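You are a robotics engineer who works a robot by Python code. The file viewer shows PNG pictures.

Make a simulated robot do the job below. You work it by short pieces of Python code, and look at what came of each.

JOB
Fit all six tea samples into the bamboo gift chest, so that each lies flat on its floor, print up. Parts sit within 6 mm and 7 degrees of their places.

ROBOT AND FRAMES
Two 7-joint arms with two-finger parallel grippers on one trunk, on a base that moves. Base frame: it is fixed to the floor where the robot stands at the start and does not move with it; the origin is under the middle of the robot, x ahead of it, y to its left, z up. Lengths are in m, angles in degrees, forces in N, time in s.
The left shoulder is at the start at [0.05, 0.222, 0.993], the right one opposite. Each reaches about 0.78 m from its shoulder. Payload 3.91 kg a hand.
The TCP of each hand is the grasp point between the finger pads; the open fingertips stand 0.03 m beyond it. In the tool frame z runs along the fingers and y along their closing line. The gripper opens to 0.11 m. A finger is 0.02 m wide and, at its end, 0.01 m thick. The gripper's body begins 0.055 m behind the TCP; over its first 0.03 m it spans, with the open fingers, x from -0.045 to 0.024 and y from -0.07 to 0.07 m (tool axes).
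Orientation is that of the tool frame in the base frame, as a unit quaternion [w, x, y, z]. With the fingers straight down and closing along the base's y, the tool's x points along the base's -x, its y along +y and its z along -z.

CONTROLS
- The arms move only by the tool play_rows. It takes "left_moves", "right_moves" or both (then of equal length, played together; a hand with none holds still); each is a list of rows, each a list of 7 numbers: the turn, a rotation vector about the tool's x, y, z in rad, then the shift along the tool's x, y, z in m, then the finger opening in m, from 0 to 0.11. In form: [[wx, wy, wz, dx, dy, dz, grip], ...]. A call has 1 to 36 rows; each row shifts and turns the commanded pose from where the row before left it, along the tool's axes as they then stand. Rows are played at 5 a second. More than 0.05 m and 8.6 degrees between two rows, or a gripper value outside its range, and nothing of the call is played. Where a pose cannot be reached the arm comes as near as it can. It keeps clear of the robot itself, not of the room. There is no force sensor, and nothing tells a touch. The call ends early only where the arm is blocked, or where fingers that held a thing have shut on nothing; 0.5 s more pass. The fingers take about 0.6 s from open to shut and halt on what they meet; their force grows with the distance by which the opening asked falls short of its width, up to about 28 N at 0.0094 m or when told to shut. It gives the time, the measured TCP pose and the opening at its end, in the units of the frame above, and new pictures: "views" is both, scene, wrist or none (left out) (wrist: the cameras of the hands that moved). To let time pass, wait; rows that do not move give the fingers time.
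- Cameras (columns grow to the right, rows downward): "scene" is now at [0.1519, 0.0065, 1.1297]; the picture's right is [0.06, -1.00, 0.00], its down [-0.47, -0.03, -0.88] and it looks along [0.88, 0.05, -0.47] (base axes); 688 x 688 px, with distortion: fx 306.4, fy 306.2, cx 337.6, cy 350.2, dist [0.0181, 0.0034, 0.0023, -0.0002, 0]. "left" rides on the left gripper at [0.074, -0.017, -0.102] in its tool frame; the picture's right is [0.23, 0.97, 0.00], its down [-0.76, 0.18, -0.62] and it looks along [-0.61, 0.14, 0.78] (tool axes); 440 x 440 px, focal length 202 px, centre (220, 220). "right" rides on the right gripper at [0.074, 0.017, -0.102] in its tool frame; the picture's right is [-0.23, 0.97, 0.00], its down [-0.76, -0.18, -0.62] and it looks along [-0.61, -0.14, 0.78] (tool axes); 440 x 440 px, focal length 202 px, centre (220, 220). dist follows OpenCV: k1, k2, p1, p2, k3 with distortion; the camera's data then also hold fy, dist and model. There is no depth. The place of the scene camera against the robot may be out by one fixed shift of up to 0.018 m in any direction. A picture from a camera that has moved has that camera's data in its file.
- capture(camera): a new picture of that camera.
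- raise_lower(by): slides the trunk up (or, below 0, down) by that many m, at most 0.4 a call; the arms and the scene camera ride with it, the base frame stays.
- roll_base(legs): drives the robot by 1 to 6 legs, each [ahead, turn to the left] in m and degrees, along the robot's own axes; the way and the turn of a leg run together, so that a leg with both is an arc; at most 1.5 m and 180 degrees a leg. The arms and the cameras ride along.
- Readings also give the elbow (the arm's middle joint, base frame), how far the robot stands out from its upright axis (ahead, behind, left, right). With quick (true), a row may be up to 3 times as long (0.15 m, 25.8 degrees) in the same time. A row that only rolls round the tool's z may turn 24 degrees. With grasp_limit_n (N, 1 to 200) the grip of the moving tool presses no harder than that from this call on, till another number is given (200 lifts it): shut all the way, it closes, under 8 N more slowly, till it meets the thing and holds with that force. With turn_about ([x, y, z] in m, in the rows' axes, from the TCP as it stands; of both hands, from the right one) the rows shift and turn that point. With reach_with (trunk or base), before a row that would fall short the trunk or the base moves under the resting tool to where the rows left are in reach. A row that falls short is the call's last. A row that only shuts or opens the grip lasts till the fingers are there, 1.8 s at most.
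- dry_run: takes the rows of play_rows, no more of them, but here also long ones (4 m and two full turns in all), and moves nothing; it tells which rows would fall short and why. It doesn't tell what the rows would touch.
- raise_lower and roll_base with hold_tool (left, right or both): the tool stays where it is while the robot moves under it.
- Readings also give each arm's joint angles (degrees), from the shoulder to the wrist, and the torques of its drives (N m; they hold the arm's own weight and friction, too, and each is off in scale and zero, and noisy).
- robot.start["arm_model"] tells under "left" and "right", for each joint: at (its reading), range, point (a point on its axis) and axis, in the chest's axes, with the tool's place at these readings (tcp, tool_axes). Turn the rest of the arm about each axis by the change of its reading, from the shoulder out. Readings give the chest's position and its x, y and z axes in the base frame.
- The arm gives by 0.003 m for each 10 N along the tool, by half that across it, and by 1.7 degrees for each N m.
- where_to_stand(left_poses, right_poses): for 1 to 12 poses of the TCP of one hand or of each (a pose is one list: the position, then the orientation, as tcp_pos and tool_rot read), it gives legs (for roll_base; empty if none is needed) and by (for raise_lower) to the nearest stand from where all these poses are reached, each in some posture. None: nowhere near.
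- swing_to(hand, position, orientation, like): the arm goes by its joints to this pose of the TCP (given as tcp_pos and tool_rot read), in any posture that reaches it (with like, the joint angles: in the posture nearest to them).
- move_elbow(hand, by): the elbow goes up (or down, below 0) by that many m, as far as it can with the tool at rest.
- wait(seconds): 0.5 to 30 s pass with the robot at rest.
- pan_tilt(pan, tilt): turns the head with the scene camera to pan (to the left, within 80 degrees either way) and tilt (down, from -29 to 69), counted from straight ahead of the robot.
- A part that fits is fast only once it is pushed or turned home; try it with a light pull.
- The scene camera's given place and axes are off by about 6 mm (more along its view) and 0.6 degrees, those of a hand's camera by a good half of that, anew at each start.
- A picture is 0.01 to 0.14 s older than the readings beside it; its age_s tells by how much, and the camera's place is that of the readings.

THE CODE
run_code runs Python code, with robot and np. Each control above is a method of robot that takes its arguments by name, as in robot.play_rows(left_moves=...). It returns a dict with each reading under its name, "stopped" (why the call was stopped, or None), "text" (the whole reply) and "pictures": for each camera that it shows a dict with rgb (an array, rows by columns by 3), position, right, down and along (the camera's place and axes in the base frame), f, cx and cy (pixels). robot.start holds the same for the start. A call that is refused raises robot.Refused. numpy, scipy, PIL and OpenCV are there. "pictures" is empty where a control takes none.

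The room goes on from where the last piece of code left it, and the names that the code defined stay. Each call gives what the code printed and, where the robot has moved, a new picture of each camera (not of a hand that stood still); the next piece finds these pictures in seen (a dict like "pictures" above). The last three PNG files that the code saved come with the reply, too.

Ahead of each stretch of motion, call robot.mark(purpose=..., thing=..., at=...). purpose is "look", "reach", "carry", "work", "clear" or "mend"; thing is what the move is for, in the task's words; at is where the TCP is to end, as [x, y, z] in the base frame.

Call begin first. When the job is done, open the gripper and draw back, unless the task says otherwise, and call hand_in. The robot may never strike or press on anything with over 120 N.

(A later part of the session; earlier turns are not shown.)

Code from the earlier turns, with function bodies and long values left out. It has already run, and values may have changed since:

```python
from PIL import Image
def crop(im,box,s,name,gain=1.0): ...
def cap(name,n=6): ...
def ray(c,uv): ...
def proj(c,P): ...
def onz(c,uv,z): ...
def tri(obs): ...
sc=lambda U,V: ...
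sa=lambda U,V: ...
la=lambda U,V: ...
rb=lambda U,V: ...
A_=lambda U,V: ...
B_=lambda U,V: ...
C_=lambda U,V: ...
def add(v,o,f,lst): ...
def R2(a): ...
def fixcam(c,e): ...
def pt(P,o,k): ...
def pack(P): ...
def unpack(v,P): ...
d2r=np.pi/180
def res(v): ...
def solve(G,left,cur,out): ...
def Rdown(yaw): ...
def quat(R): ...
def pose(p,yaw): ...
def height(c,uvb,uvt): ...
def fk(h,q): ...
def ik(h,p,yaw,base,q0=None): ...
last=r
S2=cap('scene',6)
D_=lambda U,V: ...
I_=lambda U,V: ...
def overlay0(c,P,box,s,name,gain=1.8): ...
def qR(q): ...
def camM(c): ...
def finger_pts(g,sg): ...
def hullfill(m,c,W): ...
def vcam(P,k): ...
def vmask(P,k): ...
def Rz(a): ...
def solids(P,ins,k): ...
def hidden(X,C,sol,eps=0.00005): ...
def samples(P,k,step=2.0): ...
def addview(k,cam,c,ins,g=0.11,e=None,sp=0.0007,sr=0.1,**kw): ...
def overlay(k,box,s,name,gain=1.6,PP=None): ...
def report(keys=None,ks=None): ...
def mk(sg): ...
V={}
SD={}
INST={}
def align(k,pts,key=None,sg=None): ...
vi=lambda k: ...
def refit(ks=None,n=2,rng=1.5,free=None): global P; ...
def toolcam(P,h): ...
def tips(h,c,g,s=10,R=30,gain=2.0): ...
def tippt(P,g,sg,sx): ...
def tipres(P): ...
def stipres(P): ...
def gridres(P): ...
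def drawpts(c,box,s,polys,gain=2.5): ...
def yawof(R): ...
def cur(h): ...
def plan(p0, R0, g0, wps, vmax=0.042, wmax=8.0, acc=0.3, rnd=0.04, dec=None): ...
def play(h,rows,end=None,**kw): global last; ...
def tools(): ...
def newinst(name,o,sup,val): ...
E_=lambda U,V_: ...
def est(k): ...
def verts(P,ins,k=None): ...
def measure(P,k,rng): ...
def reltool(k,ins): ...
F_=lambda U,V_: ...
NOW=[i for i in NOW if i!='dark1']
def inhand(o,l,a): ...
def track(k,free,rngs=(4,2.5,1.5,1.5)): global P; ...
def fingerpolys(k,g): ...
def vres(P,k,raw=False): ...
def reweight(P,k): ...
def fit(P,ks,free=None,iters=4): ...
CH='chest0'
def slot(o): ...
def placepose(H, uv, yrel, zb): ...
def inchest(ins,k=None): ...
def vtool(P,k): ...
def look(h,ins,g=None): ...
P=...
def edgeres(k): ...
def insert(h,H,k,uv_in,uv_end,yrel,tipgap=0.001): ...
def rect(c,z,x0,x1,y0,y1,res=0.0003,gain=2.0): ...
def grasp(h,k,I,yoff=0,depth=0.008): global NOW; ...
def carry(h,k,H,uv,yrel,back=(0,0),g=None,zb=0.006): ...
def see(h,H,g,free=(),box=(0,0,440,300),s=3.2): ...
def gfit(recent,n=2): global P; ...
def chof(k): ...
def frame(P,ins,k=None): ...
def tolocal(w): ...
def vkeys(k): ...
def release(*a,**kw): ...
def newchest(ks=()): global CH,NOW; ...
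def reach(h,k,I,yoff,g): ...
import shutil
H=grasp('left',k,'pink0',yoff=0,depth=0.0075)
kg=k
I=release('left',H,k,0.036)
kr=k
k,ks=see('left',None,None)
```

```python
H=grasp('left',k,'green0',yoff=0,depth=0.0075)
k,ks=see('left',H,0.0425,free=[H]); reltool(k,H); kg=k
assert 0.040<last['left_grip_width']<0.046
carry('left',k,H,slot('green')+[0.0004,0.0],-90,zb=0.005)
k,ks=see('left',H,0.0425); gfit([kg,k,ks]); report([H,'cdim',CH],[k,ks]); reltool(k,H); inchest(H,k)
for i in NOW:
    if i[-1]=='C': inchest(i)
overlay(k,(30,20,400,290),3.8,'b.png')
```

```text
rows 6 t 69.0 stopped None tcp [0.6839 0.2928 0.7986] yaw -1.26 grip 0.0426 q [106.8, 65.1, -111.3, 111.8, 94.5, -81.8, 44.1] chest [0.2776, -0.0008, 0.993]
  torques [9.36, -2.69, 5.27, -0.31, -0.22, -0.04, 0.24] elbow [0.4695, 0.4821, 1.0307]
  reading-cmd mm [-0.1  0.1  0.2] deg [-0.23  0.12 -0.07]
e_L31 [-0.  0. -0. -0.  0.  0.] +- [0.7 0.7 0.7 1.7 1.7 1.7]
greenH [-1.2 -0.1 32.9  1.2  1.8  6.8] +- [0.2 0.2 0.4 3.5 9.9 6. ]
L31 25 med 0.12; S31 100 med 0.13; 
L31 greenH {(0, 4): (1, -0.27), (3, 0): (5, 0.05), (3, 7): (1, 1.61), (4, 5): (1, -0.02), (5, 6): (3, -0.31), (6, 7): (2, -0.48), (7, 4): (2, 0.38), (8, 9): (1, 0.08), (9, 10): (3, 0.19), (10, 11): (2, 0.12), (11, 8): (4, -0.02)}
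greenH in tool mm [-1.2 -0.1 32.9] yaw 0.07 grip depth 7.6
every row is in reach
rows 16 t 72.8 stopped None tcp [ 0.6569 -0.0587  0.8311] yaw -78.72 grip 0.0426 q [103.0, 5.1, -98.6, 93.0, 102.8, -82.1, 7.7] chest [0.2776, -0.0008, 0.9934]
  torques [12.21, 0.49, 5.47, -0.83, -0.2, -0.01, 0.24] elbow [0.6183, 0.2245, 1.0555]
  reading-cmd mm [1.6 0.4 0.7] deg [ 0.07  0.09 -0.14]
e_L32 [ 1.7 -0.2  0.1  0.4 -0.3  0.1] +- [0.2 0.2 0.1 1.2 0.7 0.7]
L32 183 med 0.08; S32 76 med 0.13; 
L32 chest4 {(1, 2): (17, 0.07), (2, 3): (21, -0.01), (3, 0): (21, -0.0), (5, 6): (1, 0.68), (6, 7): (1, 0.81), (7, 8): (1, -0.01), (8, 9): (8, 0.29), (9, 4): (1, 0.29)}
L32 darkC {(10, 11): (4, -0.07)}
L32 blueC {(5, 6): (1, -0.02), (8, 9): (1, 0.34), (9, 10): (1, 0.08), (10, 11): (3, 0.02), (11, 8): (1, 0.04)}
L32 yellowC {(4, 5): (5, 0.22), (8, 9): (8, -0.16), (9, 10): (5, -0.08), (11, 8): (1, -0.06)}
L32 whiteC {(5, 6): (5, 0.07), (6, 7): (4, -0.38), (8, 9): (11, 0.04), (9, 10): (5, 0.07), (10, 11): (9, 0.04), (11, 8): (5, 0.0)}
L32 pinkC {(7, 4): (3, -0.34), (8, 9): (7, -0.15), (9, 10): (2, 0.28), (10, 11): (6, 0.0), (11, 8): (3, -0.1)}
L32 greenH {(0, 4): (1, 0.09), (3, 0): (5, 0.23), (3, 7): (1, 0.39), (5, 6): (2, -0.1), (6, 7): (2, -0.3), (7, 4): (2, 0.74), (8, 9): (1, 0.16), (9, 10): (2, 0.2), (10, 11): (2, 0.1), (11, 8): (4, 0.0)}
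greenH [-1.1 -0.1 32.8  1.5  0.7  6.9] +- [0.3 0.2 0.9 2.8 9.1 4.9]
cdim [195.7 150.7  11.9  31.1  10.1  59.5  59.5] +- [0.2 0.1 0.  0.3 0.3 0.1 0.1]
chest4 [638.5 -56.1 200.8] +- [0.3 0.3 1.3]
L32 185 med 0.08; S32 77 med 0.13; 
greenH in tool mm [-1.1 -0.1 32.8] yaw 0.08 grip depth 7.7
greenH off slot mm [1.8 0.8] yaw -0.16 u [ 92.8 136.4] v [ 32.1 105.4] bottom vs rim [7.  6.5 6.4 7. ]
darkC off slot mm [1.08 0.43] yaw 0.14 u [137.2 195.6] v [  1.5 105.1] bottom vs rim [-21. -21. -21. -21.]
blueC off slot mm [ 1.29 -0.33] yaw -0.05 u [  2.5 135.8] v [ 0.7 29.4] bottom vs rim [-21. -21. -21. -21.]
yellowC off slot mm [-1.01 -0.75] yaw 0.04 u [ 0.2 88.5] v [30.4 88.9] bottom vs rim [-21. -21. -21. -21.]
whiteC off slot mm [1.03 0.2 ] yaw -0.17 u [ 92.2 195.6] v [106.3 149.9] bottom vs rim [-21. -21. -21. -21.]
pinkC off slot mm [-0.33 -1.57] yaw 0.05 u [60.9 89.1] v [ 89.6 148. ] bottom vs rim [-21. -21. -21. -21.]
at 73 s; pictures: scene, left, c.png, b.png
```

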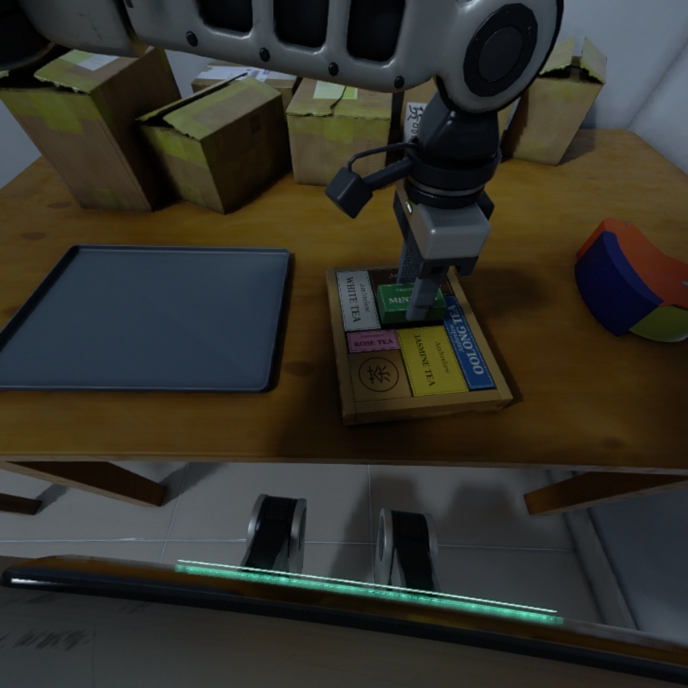

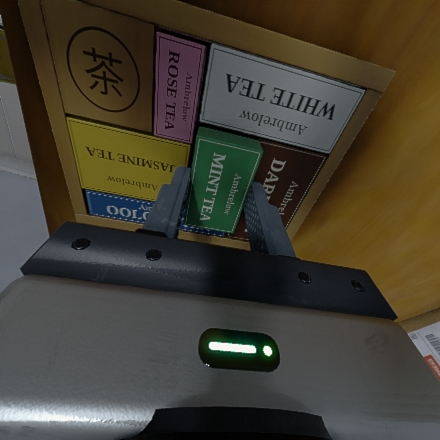

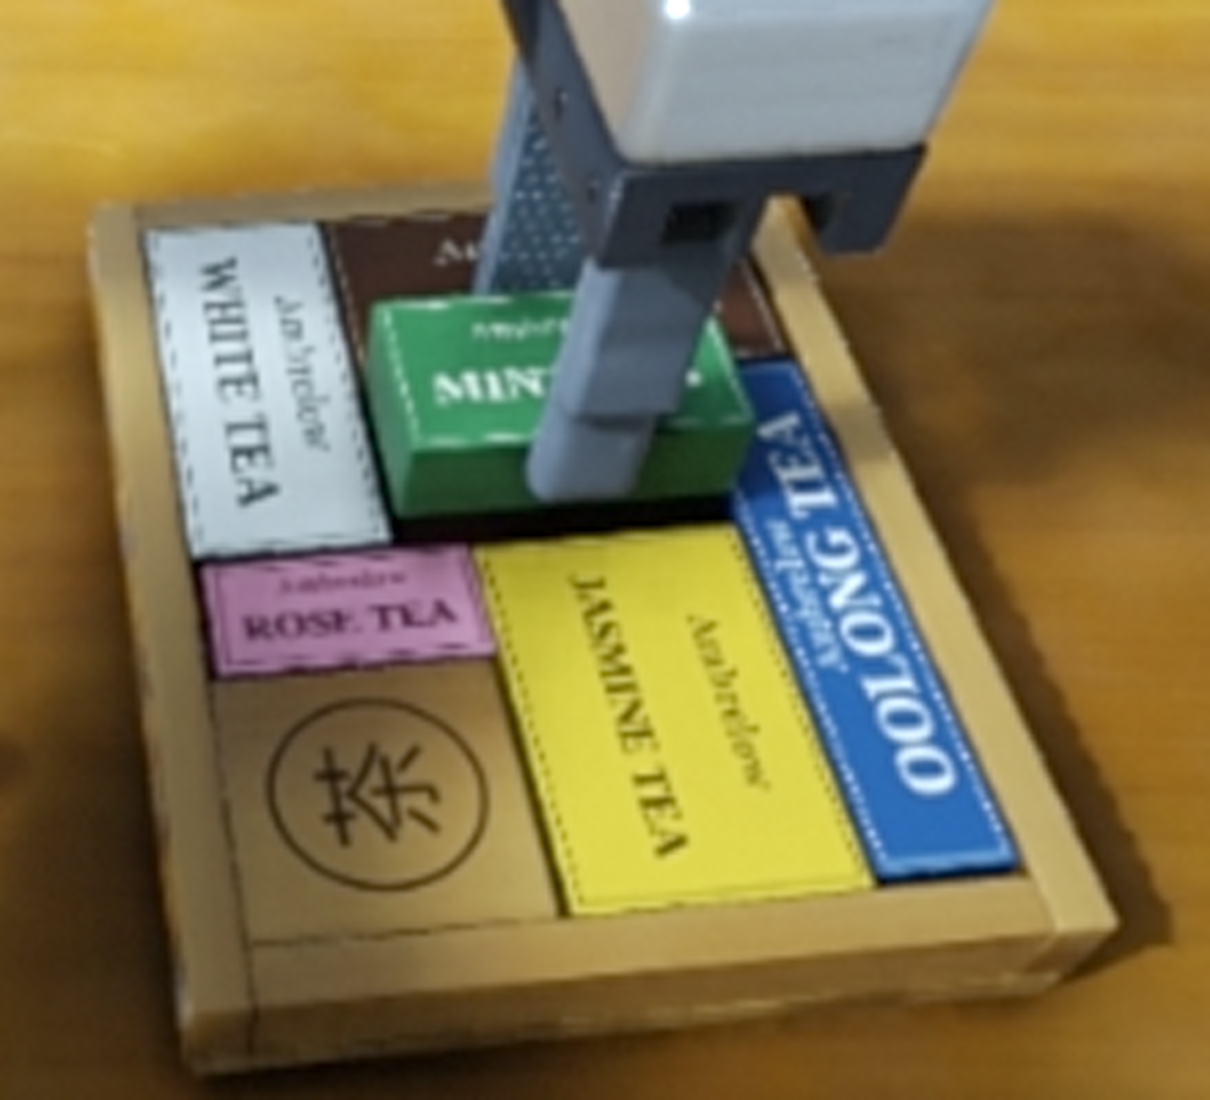

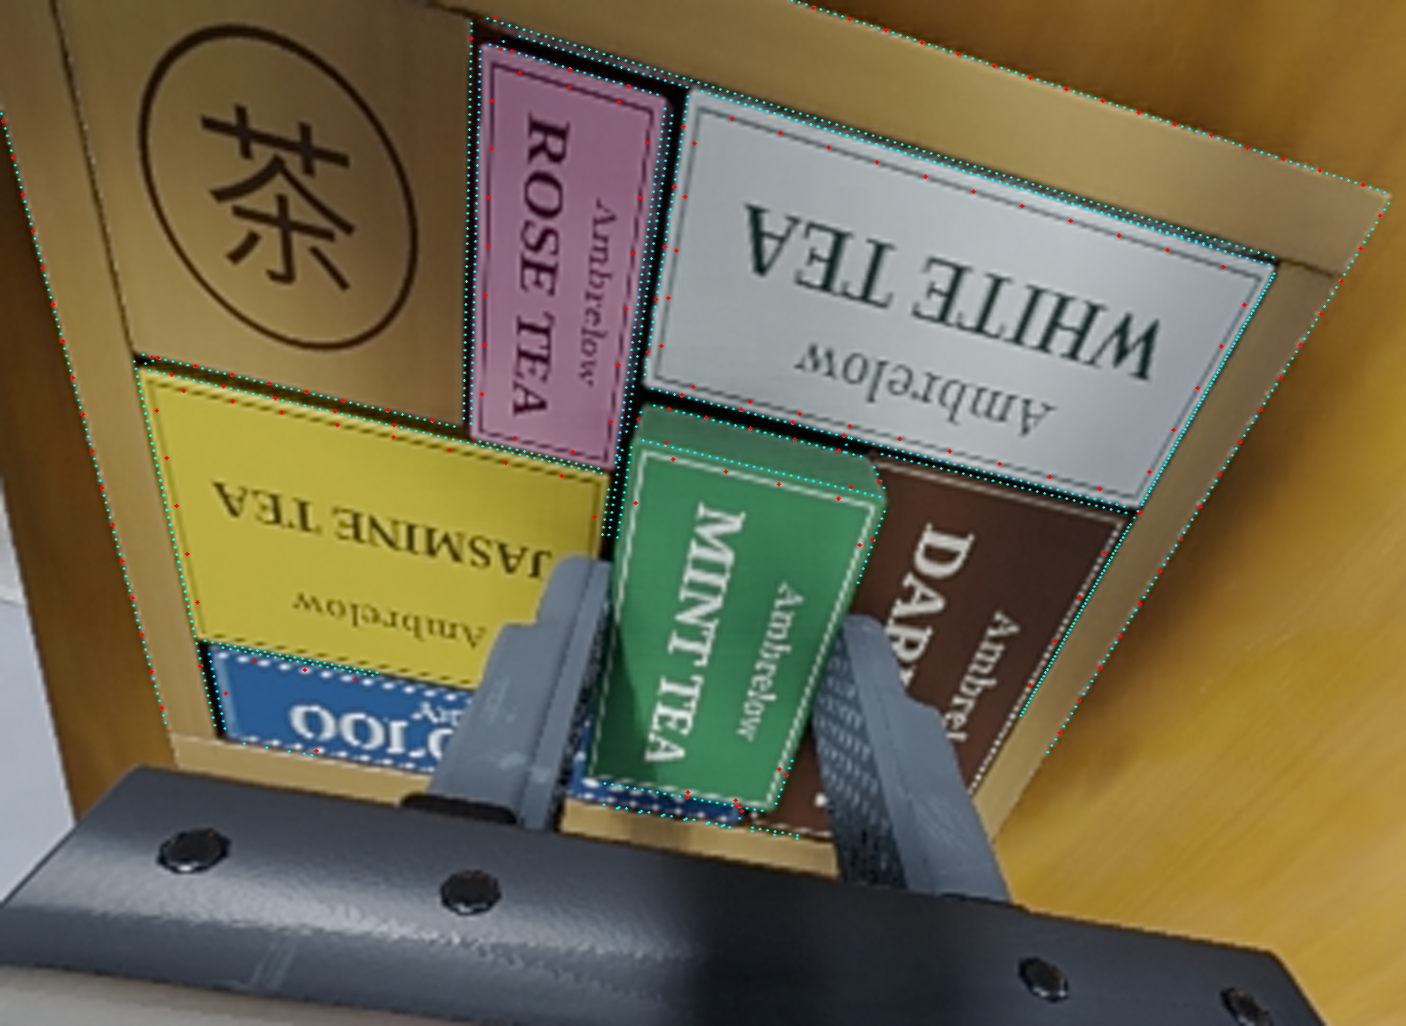

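```python
insert('left',H,k,slot('green')+[0.0002,0.0],slot('green')+[0.0002,0.0],-90,tipgap=0.0009)
k,ks=see('left',H,0.0425,box=(30,10,420,290),s=3.6); inchest(H,k)
```

```text
rows 5 t 74.1 stopped None tcp [ 0.6572 -0.0599  0.8125] yaw -78.14 grip 0.0426 q [101.0, 4.5, -100.1, 93.1, 100.7, -80.5, 8.9] chest [0.2776, -0.0008, 0.9934]
  torques [12.49, -0.42, 5.43, -0.95, -0.23, -0.01, 0.3] elbow [0.6245, 0.2208, 1.0484]
  reading-cmd mm [ 2.3 -0.6 -0.2] deg [-0.02  0.03  0.44]
e_L33 [-0.5  0.8 -0.8 -1.  -0.6 -0.4] +- [0.1 0.2 0.1 1.2 0.5 0.5]
L33 216 med 0.1; S33 62 med 0.16; 
L33 chest4 {(1, 2): (19, 0.01), (2, 3): (20, -0.07), (3, 0): (17, 0.0), (5, 6): (1, 0.76), (6, 7): (9, 0.86), (7, 8): (7, 0.54), (8, 9): (9, 0.05), (9, 4): (1, 0.49), (12, 13): (5, -0.33)}
L33 darkC {(8, 9): (1, -0.53), (10, 11): (4, -0.08), (11, 8): (1, 0.34)}
L33 blueC {(7, 4): (1, -0.26), (9, 10): (1, 0.07), (10, 11): (3, -0.06), (11, 8): (1, -0.26)}
L33 yellowC {(1, 5): (1, 1.12), (4, 5): (7, 0.22), (8, 9): (10, -0.22), (9, 10): (5, -0.06), (11, 8): (1, 0.01)}
L33 whiteC {(4, 5): (1, -0.18), (5, 6): (6, -0.04), (6, 7): (4, -0.5), (8, 9): (12, 0.04), (9, 10): (6, 0.06), (10, 11): (10, 0.06), (11, 8): (5, 0.11)}
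L33 pinkC {(4, 5): (4, -0.16), (7, 4): (4, -0.26), (8, 9): (8, 0.01), (9, 10): (2, 0.21), (10, 11): (7, 0.01), (11, 8): (4, 0.12)}
L33 greenH {(5, 6): (3, -0.34), (6, 7): (2, -0.38), (7, 4): (4, 0.7), (8, 9): (1, 0.0), (9, 10): (3, 0.16), (10, 11): (2, 0.12), (11, 8): (4, 0.0)}
greenH off slot mm [ 0.6  -0.71] yaw 0.35 u [ 91.5 135.4] v [ 30.5 104. ] bottom vs rim [-12.5 -13.2 -13.2 -12.5]
at 74 s; pictures: scene, left, b.png, c.png
```

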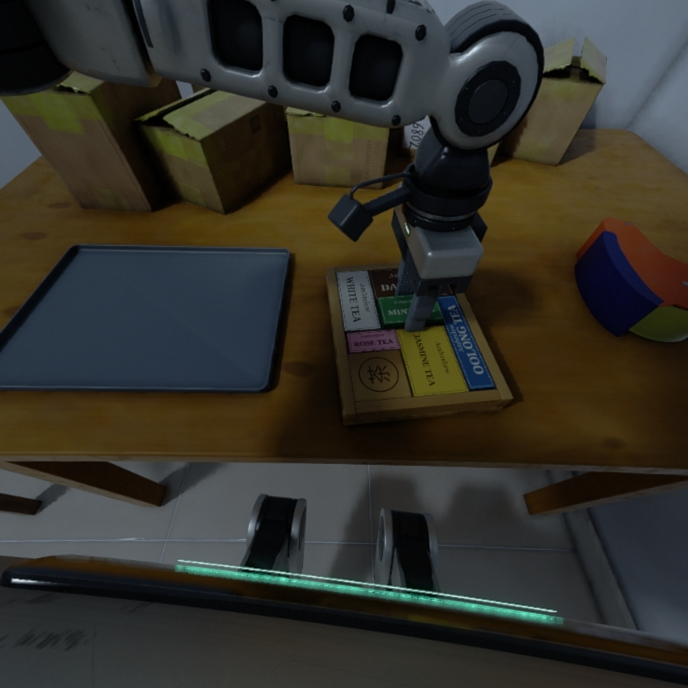

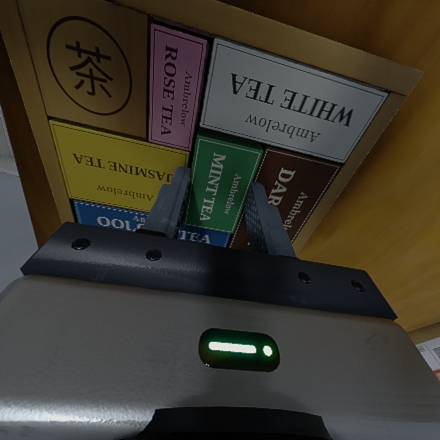

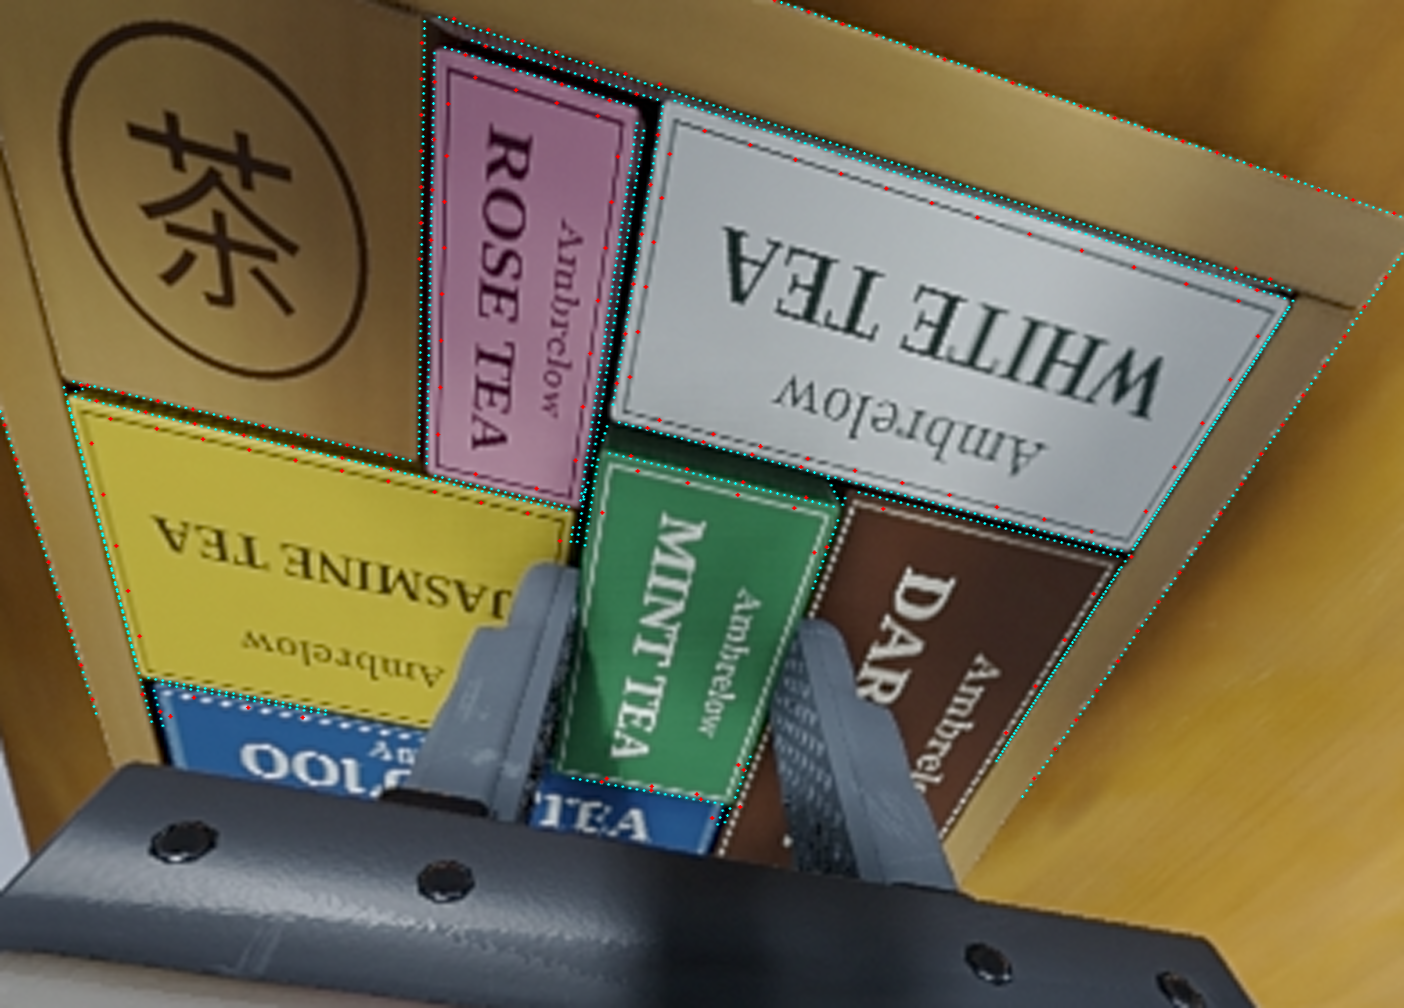

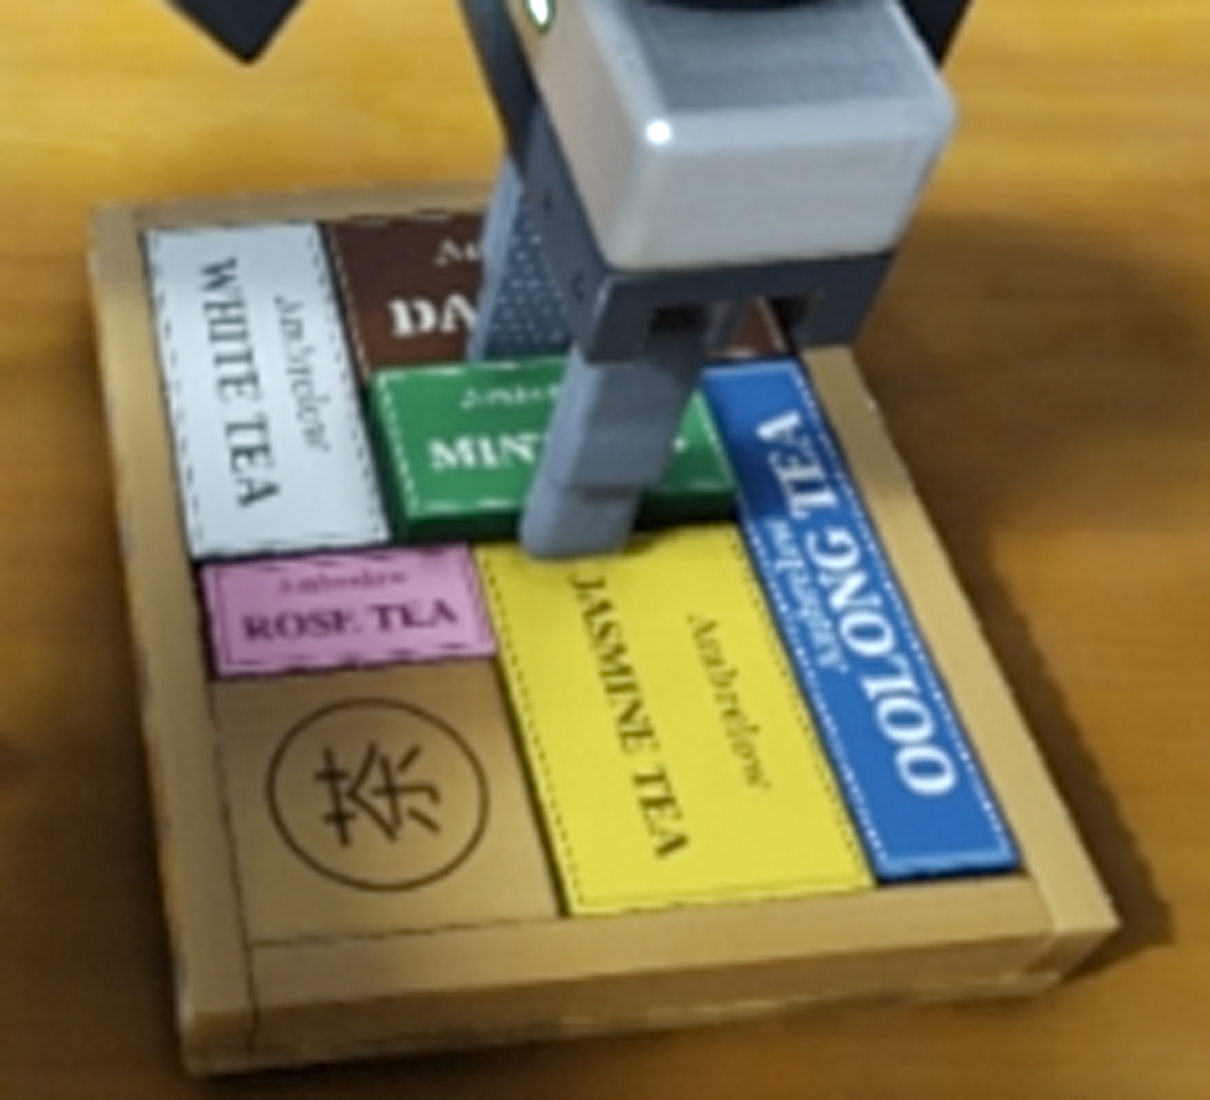

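```python
I=release('left',H,k,0.051)
k,ks=see('left',None,None,free=[I],box=(30,10,420,290),s=3.6); inchest(I); kr=k
shutil.copy('b.png','a.png')
assert len(V[k]['M'][I][0])>8 and np.median(np.abs(vres(P,k,True)))<0.3
p0,R0_=est(k); y0=yawof(R0_)/d2r; park=np.array([0.63,0.10,0.97])
rows,end=plan(p0,R0_,0.051,[(p0+[0,0.003,0.08],y0,0.07),(park,y0,0.11)],rnd=0.06)
dr=robot.dry_run(left_moves=rows)['text']; print(dr); assert 'every row' in dr
robot.mark(purpose="clear",thing="bamboo gift chest",at=park.tolist()); play('left',rows,end)
k,ks=see('left',None,None); gfit([kr,k,ks])
for i in NOW:
    if i[-1]=='C': inchest(i)
# independent check: free height and tilt of every sample
Pk=dict(P); keep={a:list(V[a]['ins']) for a in (kr,k,ks)}; FR=[]
for i in NOW:
    if i[-1]=='C':
        q,Q=frame(P,i); f=INST[i][0]+'F'; newinst(f,INST[i][0],'free',[q[0],q[1],np.arctan2(Q[1,0],Q[0,0]),q[2],0,0]); FR.append(f)
        for a in keep:
            V[a]['ins']=[f if j==i else j for j in V[a]['ins']]
for it in range(2):
    for a in keep: measure(P,a,1.5)
    P=fit(P,list(keep),free=FR,iters=5)
for f in FR: inchest(f)
```

```text
rows 1 t 74.7 stopped None tcp [ 0.6572 -0.0599  0.8125] yaw -78.14 grip 0.0505 q [101.0, 4.5, -100.0, 93.1, 100.7, -80.5, 8.9] chest [0.2776, -0.0003, 0.9941]
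  torques [12.51, 0.08, 5.35, -0.74, -0.18, -0.06, 0.23] elbow [0.6245, 0.2208, 1.0484]
e_L34 [-0.5  0.7 -0.8 -1.1 -0.6 -0.2] +- [0.1 0.2 0.1 1.2 0.5 0.5]
greenC [   15.7    -8.2 -1562.8] +- [0.2 0.1 5.3]
L34 222 med 0.12; S34 59 med 0.22; 
L34 chest4 {(1, 2): (18, -0.02), (2, 3): (20, -0.12), (3, 0): (17, -0.01), (5, 6): (1, 0.76), (6, 7): (9, 0.91), (7, 8): (7, 0.51), (8, 9): (9, 0.07), (9, 4): (1, 0.5), (12, 13): (5, -0.31)}
L34 darkC {(4, 5): (1, -0.11), (8, 9): (4, -0.18), (10, 11): (4, -0.06), (11, 8): (1, 0.34)}
L34 blueC {(7, 4): (1, -0.34), (9, 10): (1, 0.05), (10, 11): (6, 0.11), (11, 8): (1, -0.34)}
L34 yellowC {(1, 5): (1, -1.28), (4, 5): (7, 0.21), (8, 9): (10, -0.19), (9, 10): (5, 0.02), (11, 8): (1, -0.09)}
L34 whiteC {(4, 5): (1, -0.18), (5, 6): (6, -0.03), (6, 7): (4, -0.18), (8, 9): (12, 0.03), (9, 10): (6, 0.04), (10, 11): (10, 0.04), (11, 8): (5, 0.1)}
L34 pinkC {(4, 5): (4, -0.19), (7, 4): (4, -0.18), (8, 9): (8, 0.04), (9, 10): (2, 0.21), (10, 11): (7, 0.03), (11, 8): (4, 0.1)}
L34 greenC {(0, 4): (1, -0.09), (4, 5): (1, -0.18), (6, 7): (1, -0.41), (7, 4): (4, 0.23), (8, 9): (2, 0.08), (9, 10): (3, -0.06), (10, 11): (3, 0.09), (11, 8): (4, -0.27)}
greenC off slot mm [ 0.69 -0.68] yaw 0.46 u [ 91.5 135.5] v [ 30.4 104. ] bottom vs rim [-21. -21. -21. -21.]
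every row is in reach
rows 9 t 77.0 stopped None tcp [0.6306 0.1007 0.9675] yaw -78.39 grip 0.1077 q [116.5, 35.3, -87.4, 111.2, 116.9, -98.3, 0.4] chest [0.2776, -0.0004, 0.9937]
  torques [10.54, -1.76, 4.43, -2.16, -0.18, -0.12, 0.24] elbow [0.5558, 0.3775, 1.1047]
  reading-cmd mm [ 0.6  0.7 -2.5] deg [-0.09  0.07 -0.16]
e_L35 [ 0.3  0.  -0.1 -0.1  0.7  0.2] +- [0.5 0.5 0.7 1.4 1.3 1.6]
L35 16 med 0.05; S35 84 med 0.13; 
L35 chest4 {(1, 2): (5, -0.06), (2, 3): (11, -0.01)}
darkC off slot mm [1.09 0.43] yaw 0.11 u [137.3 195.7] v [  1.5 105.1] bottom vs rim [-21.1 -21.1 -21.1 -21.1]
blueC off slot mm [ 1.33 -0.35] yaw -0.06 u [  2.5 135.9] v [ 0.7 29.4] bottom vs rim [-21.1 -21.1 -21.1 -21.1]
yellowC off slot mm [-1.03 -0.78] yaw 0.04 u [ 0.2 88.5] v [30.4 88.9] bottom vs rim [-21.1 -21.1 -21.1 -21.1]
whiteC off slot mm [1.08 0.18] yaw -0.19 u [ 92.3 195.7] v [106.3 149.9] bottom vs rim [-21.1 -21.1 -21.1 -21.1]
pinkC off slot mm [-0.28 -1.61] yaw -0.02 u [61.  89.2] v [ 89.6 147.9] bottom vs rim [-21.1 -21.1 -21.1 -21.1]
greenC off slot mm [ 0.79 -0.71] yaw 0.56 u [ 91.6 135.7] v [ 30.4 104. ] bottom vs rim [-21.1 -21.1 -21.1 -21.1]
darkF off slot mm [0.57 1.06] yaw 0.09 u [136.6 194.9] v [  2.2 105.7] bottom vs rim [-19.6 -19.5 -20.7 -20.7]
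blueF off slot mm [ 1.47 -0.31] yaw -0.17 u [  2.6 136. ] v [ 0.8 29.7] bottom vs rim [-21.2 -22.  -21.7 -20.9]
yellowF off slot mm [1.56 0.82] yaw 1.95 u [ 3.1 92.8] v [30.1 91.5] bottom vs rim [-11.9 -19.8 -17.3  -9.3]
whiteF off slot mm [1.1  0.17] yaw -0.19 u [ 92.3 195.7] v [106.3 149.9] bottom vs rim [-21.1 -21.1 -21.1 -21.1]
pinkF off slot mm [-0.27 -1.56] yaw -0.04 u [61.1 89.3] v [ 89.7 148. ] bottom vs rim [-21.3 -21.5 -21.3 -21.1]
greenF off slot mm [ 0.72 -0.8 ] yaw 0.47 u [ 91.6 135.6] v [ 30.3 103.9] bottom vs rim [-21.4 -21.2 -21.1 -21.3]
at 77 s; pictures: scene, left, a.png, b.png, c.png
```

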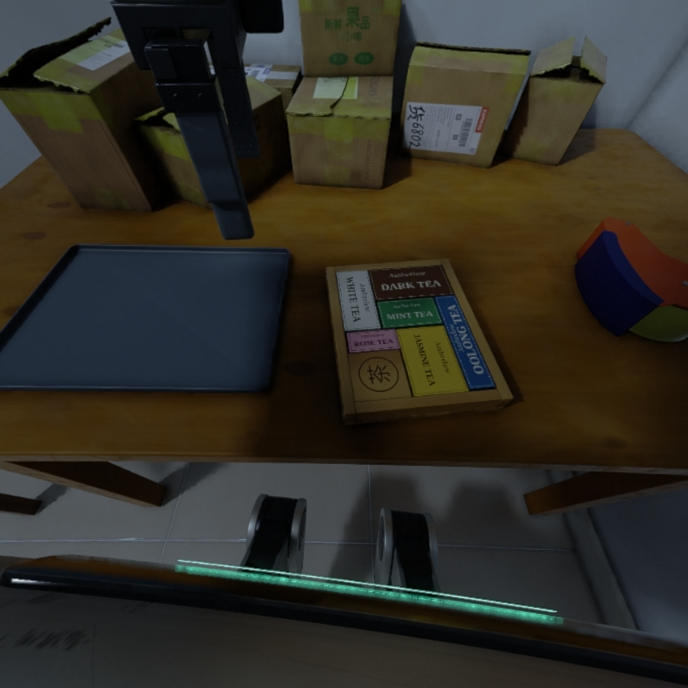

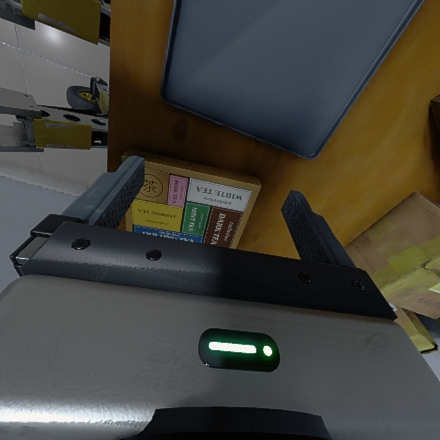

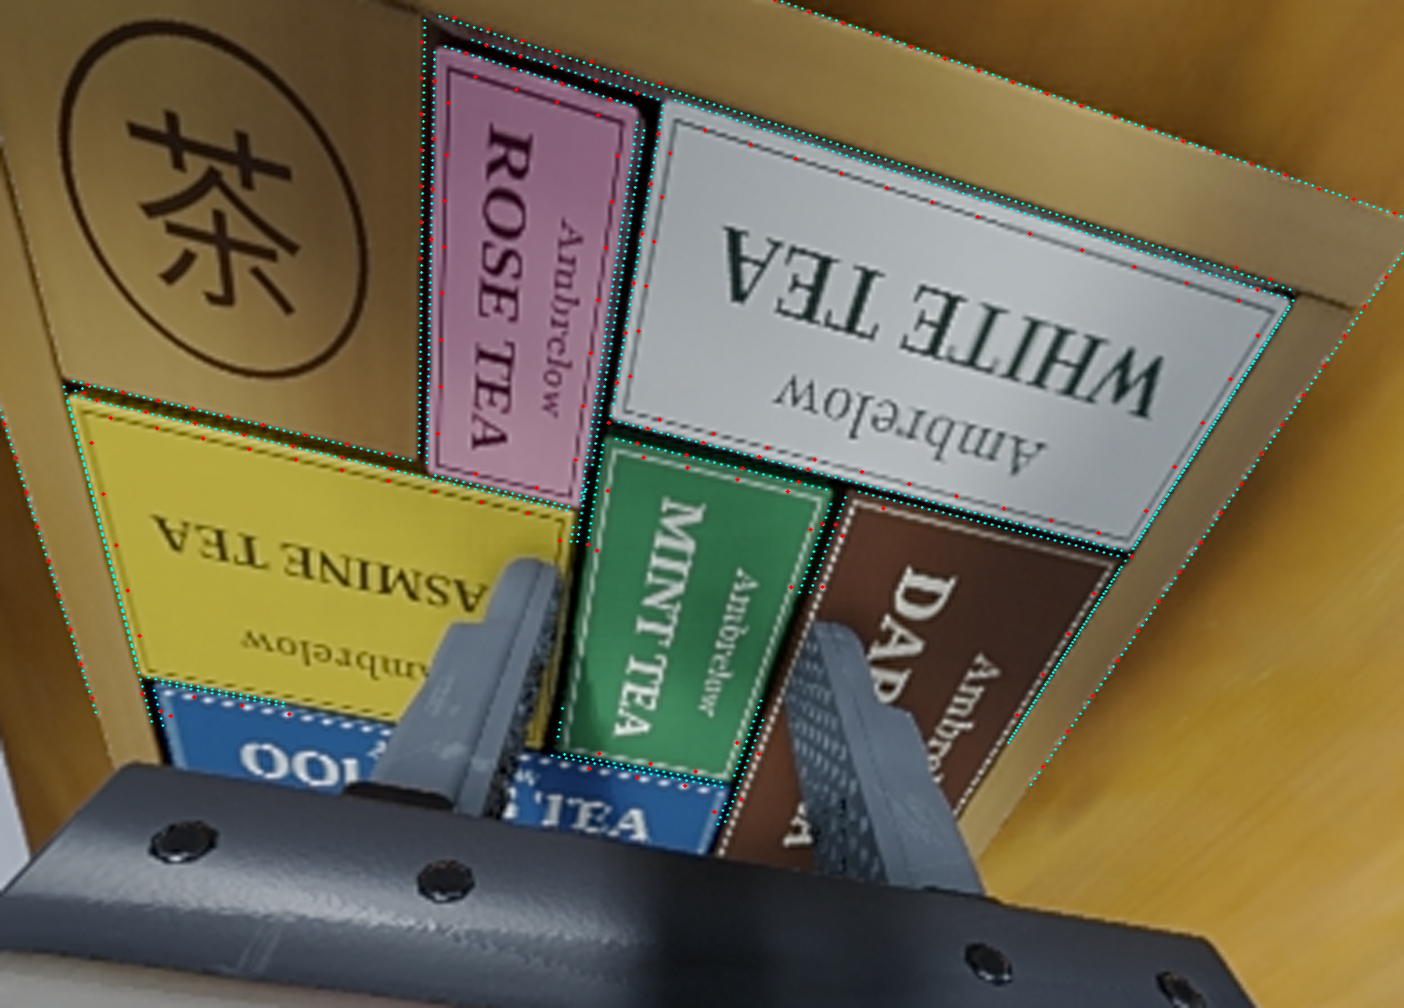

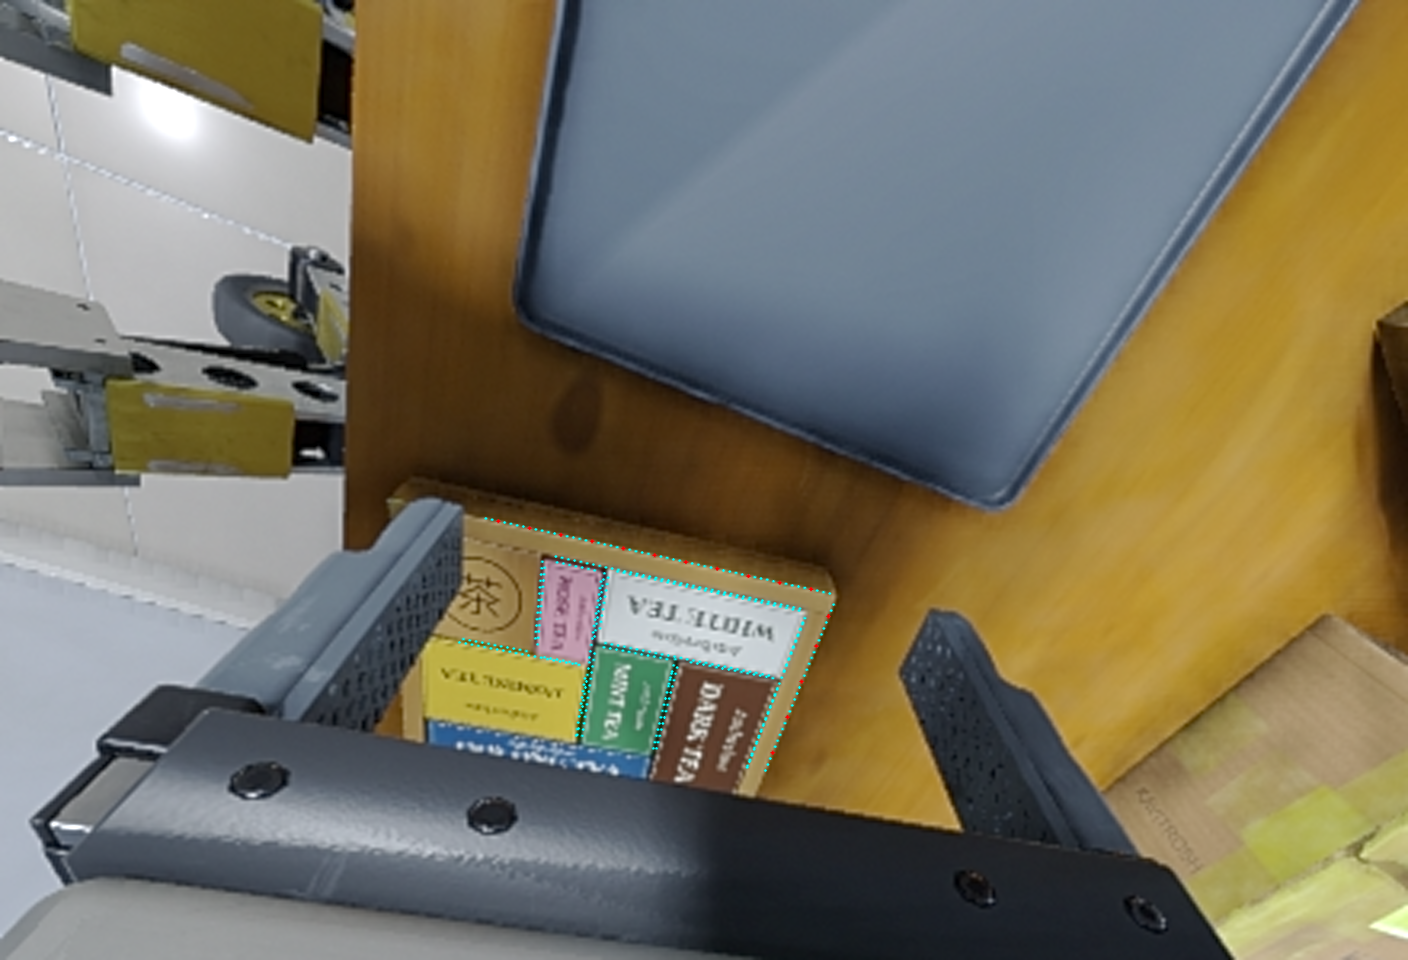

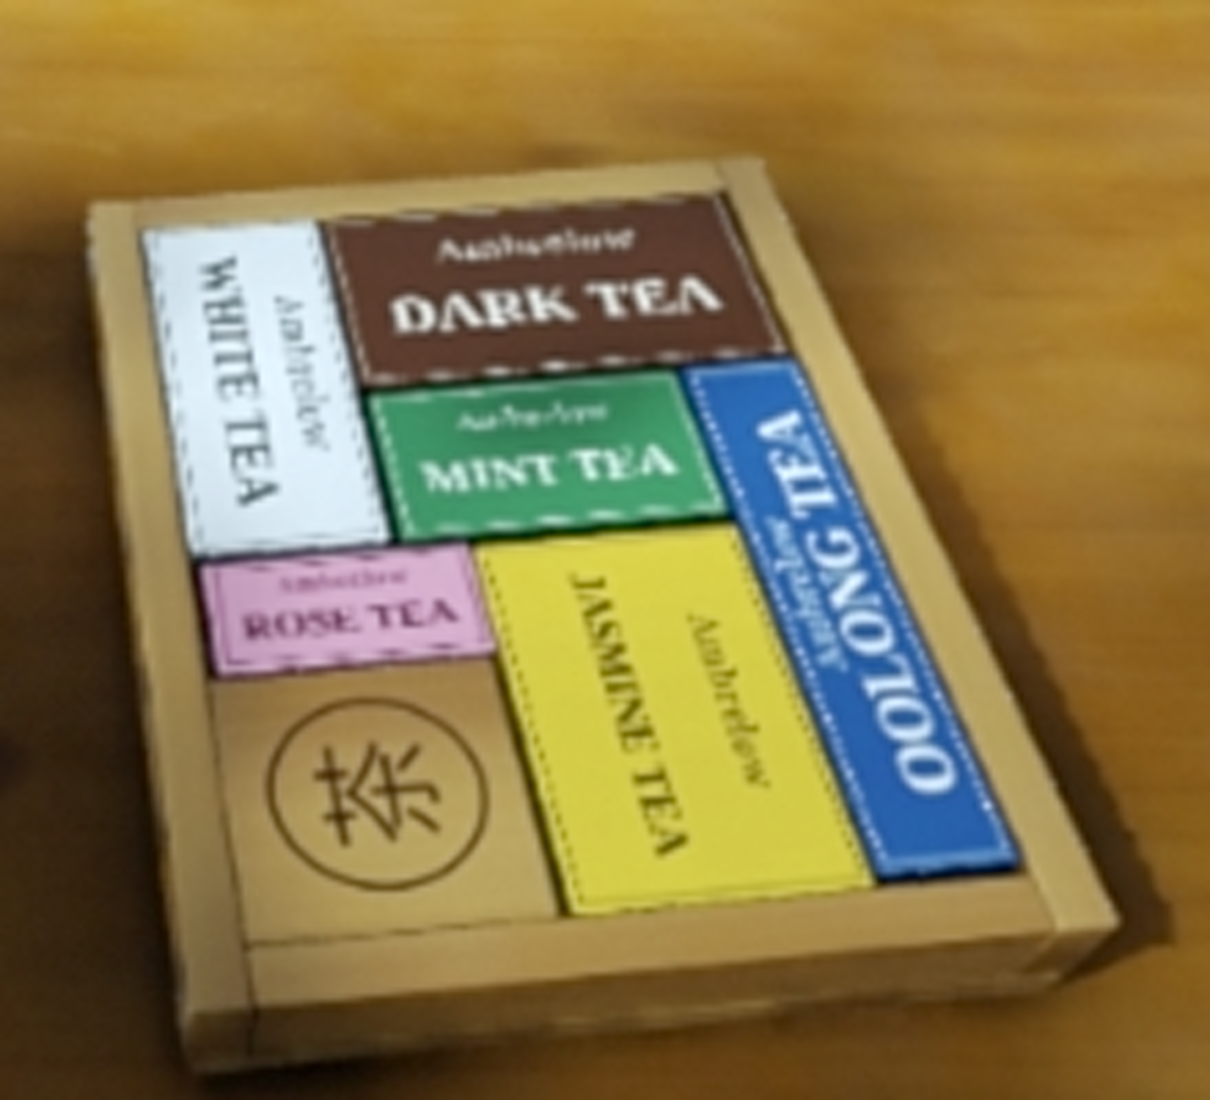

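```python
print('uncertainty of that fit',np.round(SD['yellowF']*1000,1))
for a in keep: V[a]['ins']=list(keep[a])
q,Q=frame(P,'yellowC'); P['yellowF']=np.array([q[0],q[1],np.arctan2(Q[1,0],Q[0,0]),q[2],0,0])
vs=[a for a in V if 'yellowC' in V[a]['ins'] and a[0]=='L']
for a in vs: V[a]['ins']=['yellowF' if j=='yellowC' else j for j in V[a]['ins']]
for it in range(2):
    for a in vs: measure(P,a,1.5)
    P=fit(P,vs,free=['yellowF'],iters=5)
inchest('yellowF'); print(np.round(SD['yellowF']*1000,1))
zr=P['z'][0]+P['cdim'][3]
Image.fromarray(np.hstack([rect(vcam(P,a),zr,0.50,0.78,-0.18,0.07,res=0.0005) for a in (ks,k,kr)])).save('a.png')
a,b=S2['rgb'].mean(2),V[ks]['c']['rgb'].mean(2)
Image.fromarray(np.clip(np.stack([a,b,b],2)[:480]*2.5,0,255).astype(np.uint8)).resize((1376,960)).save('b.png')
```

```text
uncertainty of that fit [ 0.5  0.8  7.   1.4 14.  16.7]
yellowF off slot mm [-0.54 -0.95] yaw -0.05 u [ 0.6 89. ] v [30.1 88.6] bottom vs rim [-21.3 -21.1 -20.6 -20.9]
[0.  0.1 1.  0.1 3.6 3. ]
at 77 s; pictures: a.png, b.png
```

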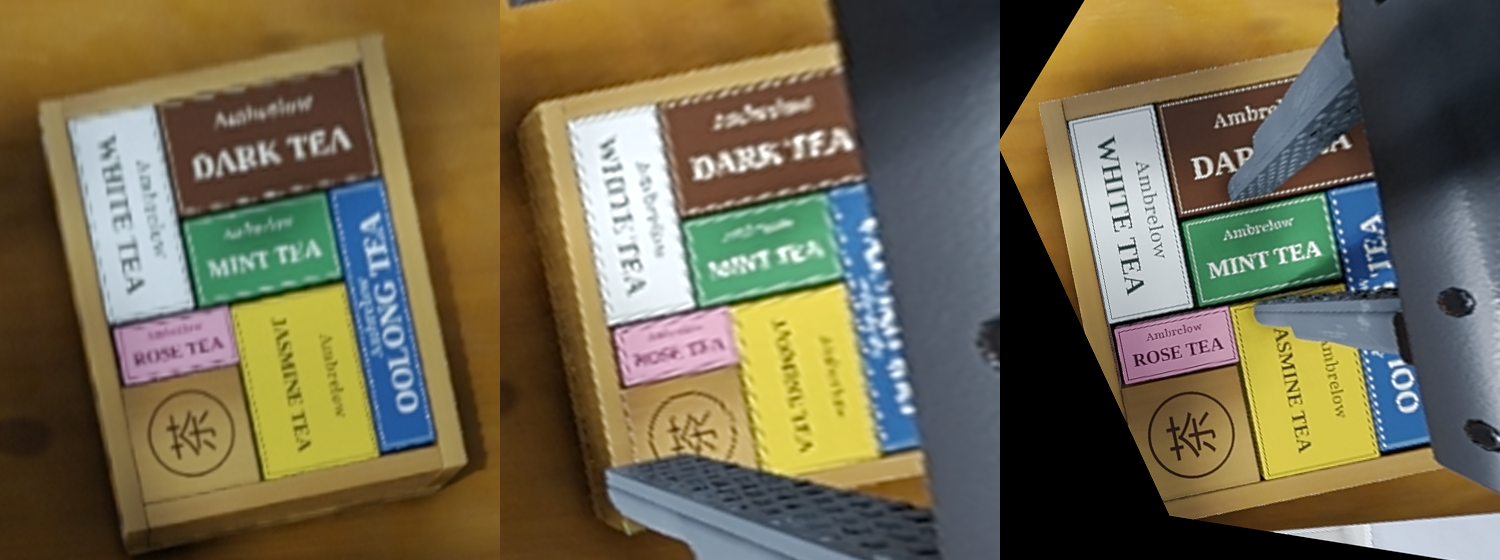

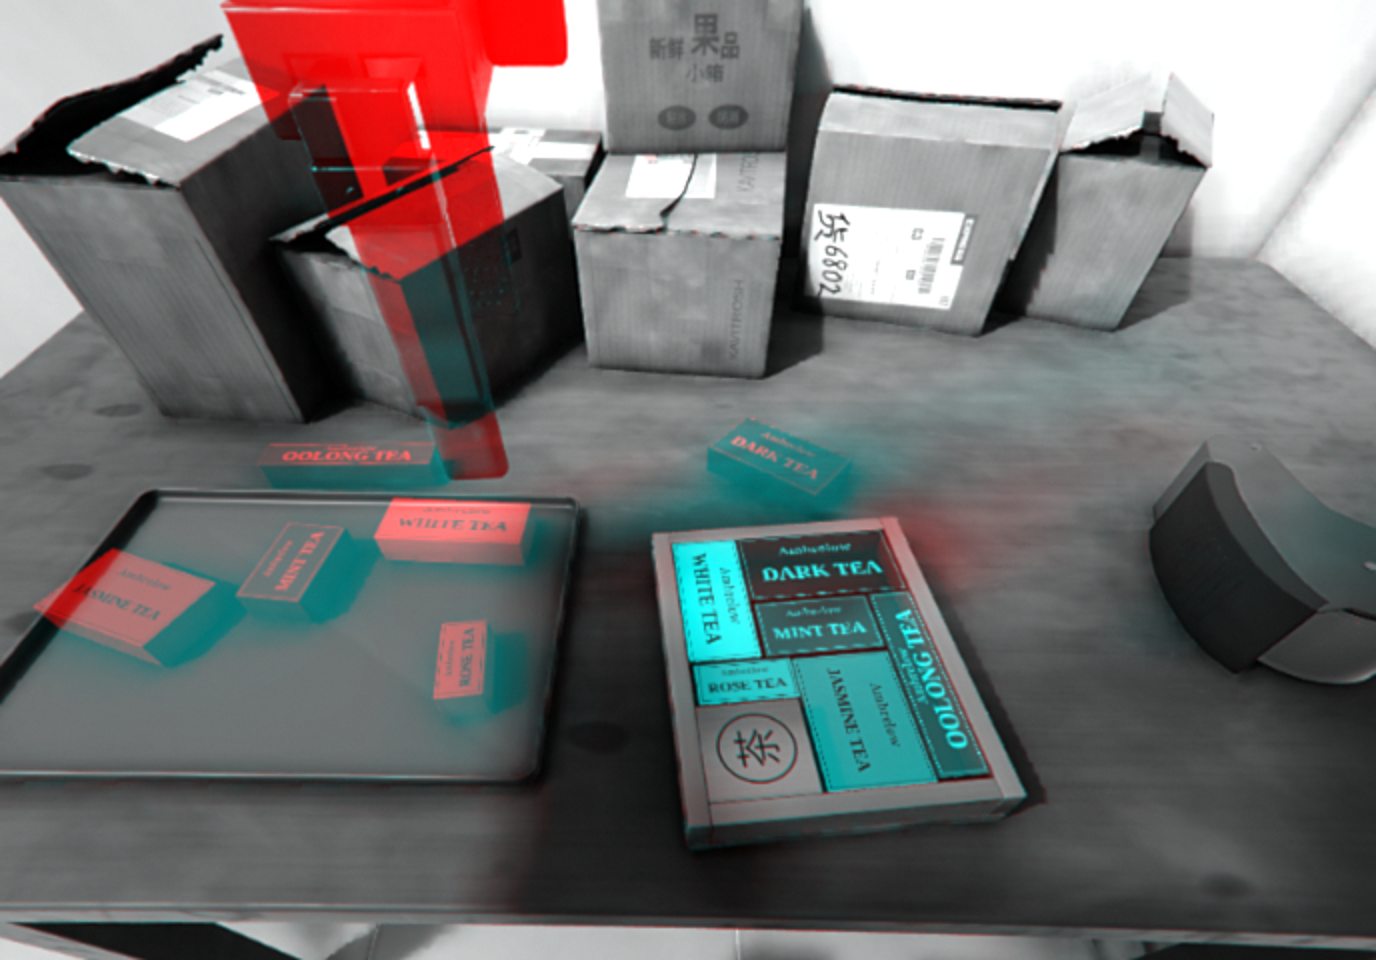

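Request:
hand_in()

```text
Handed in.
```

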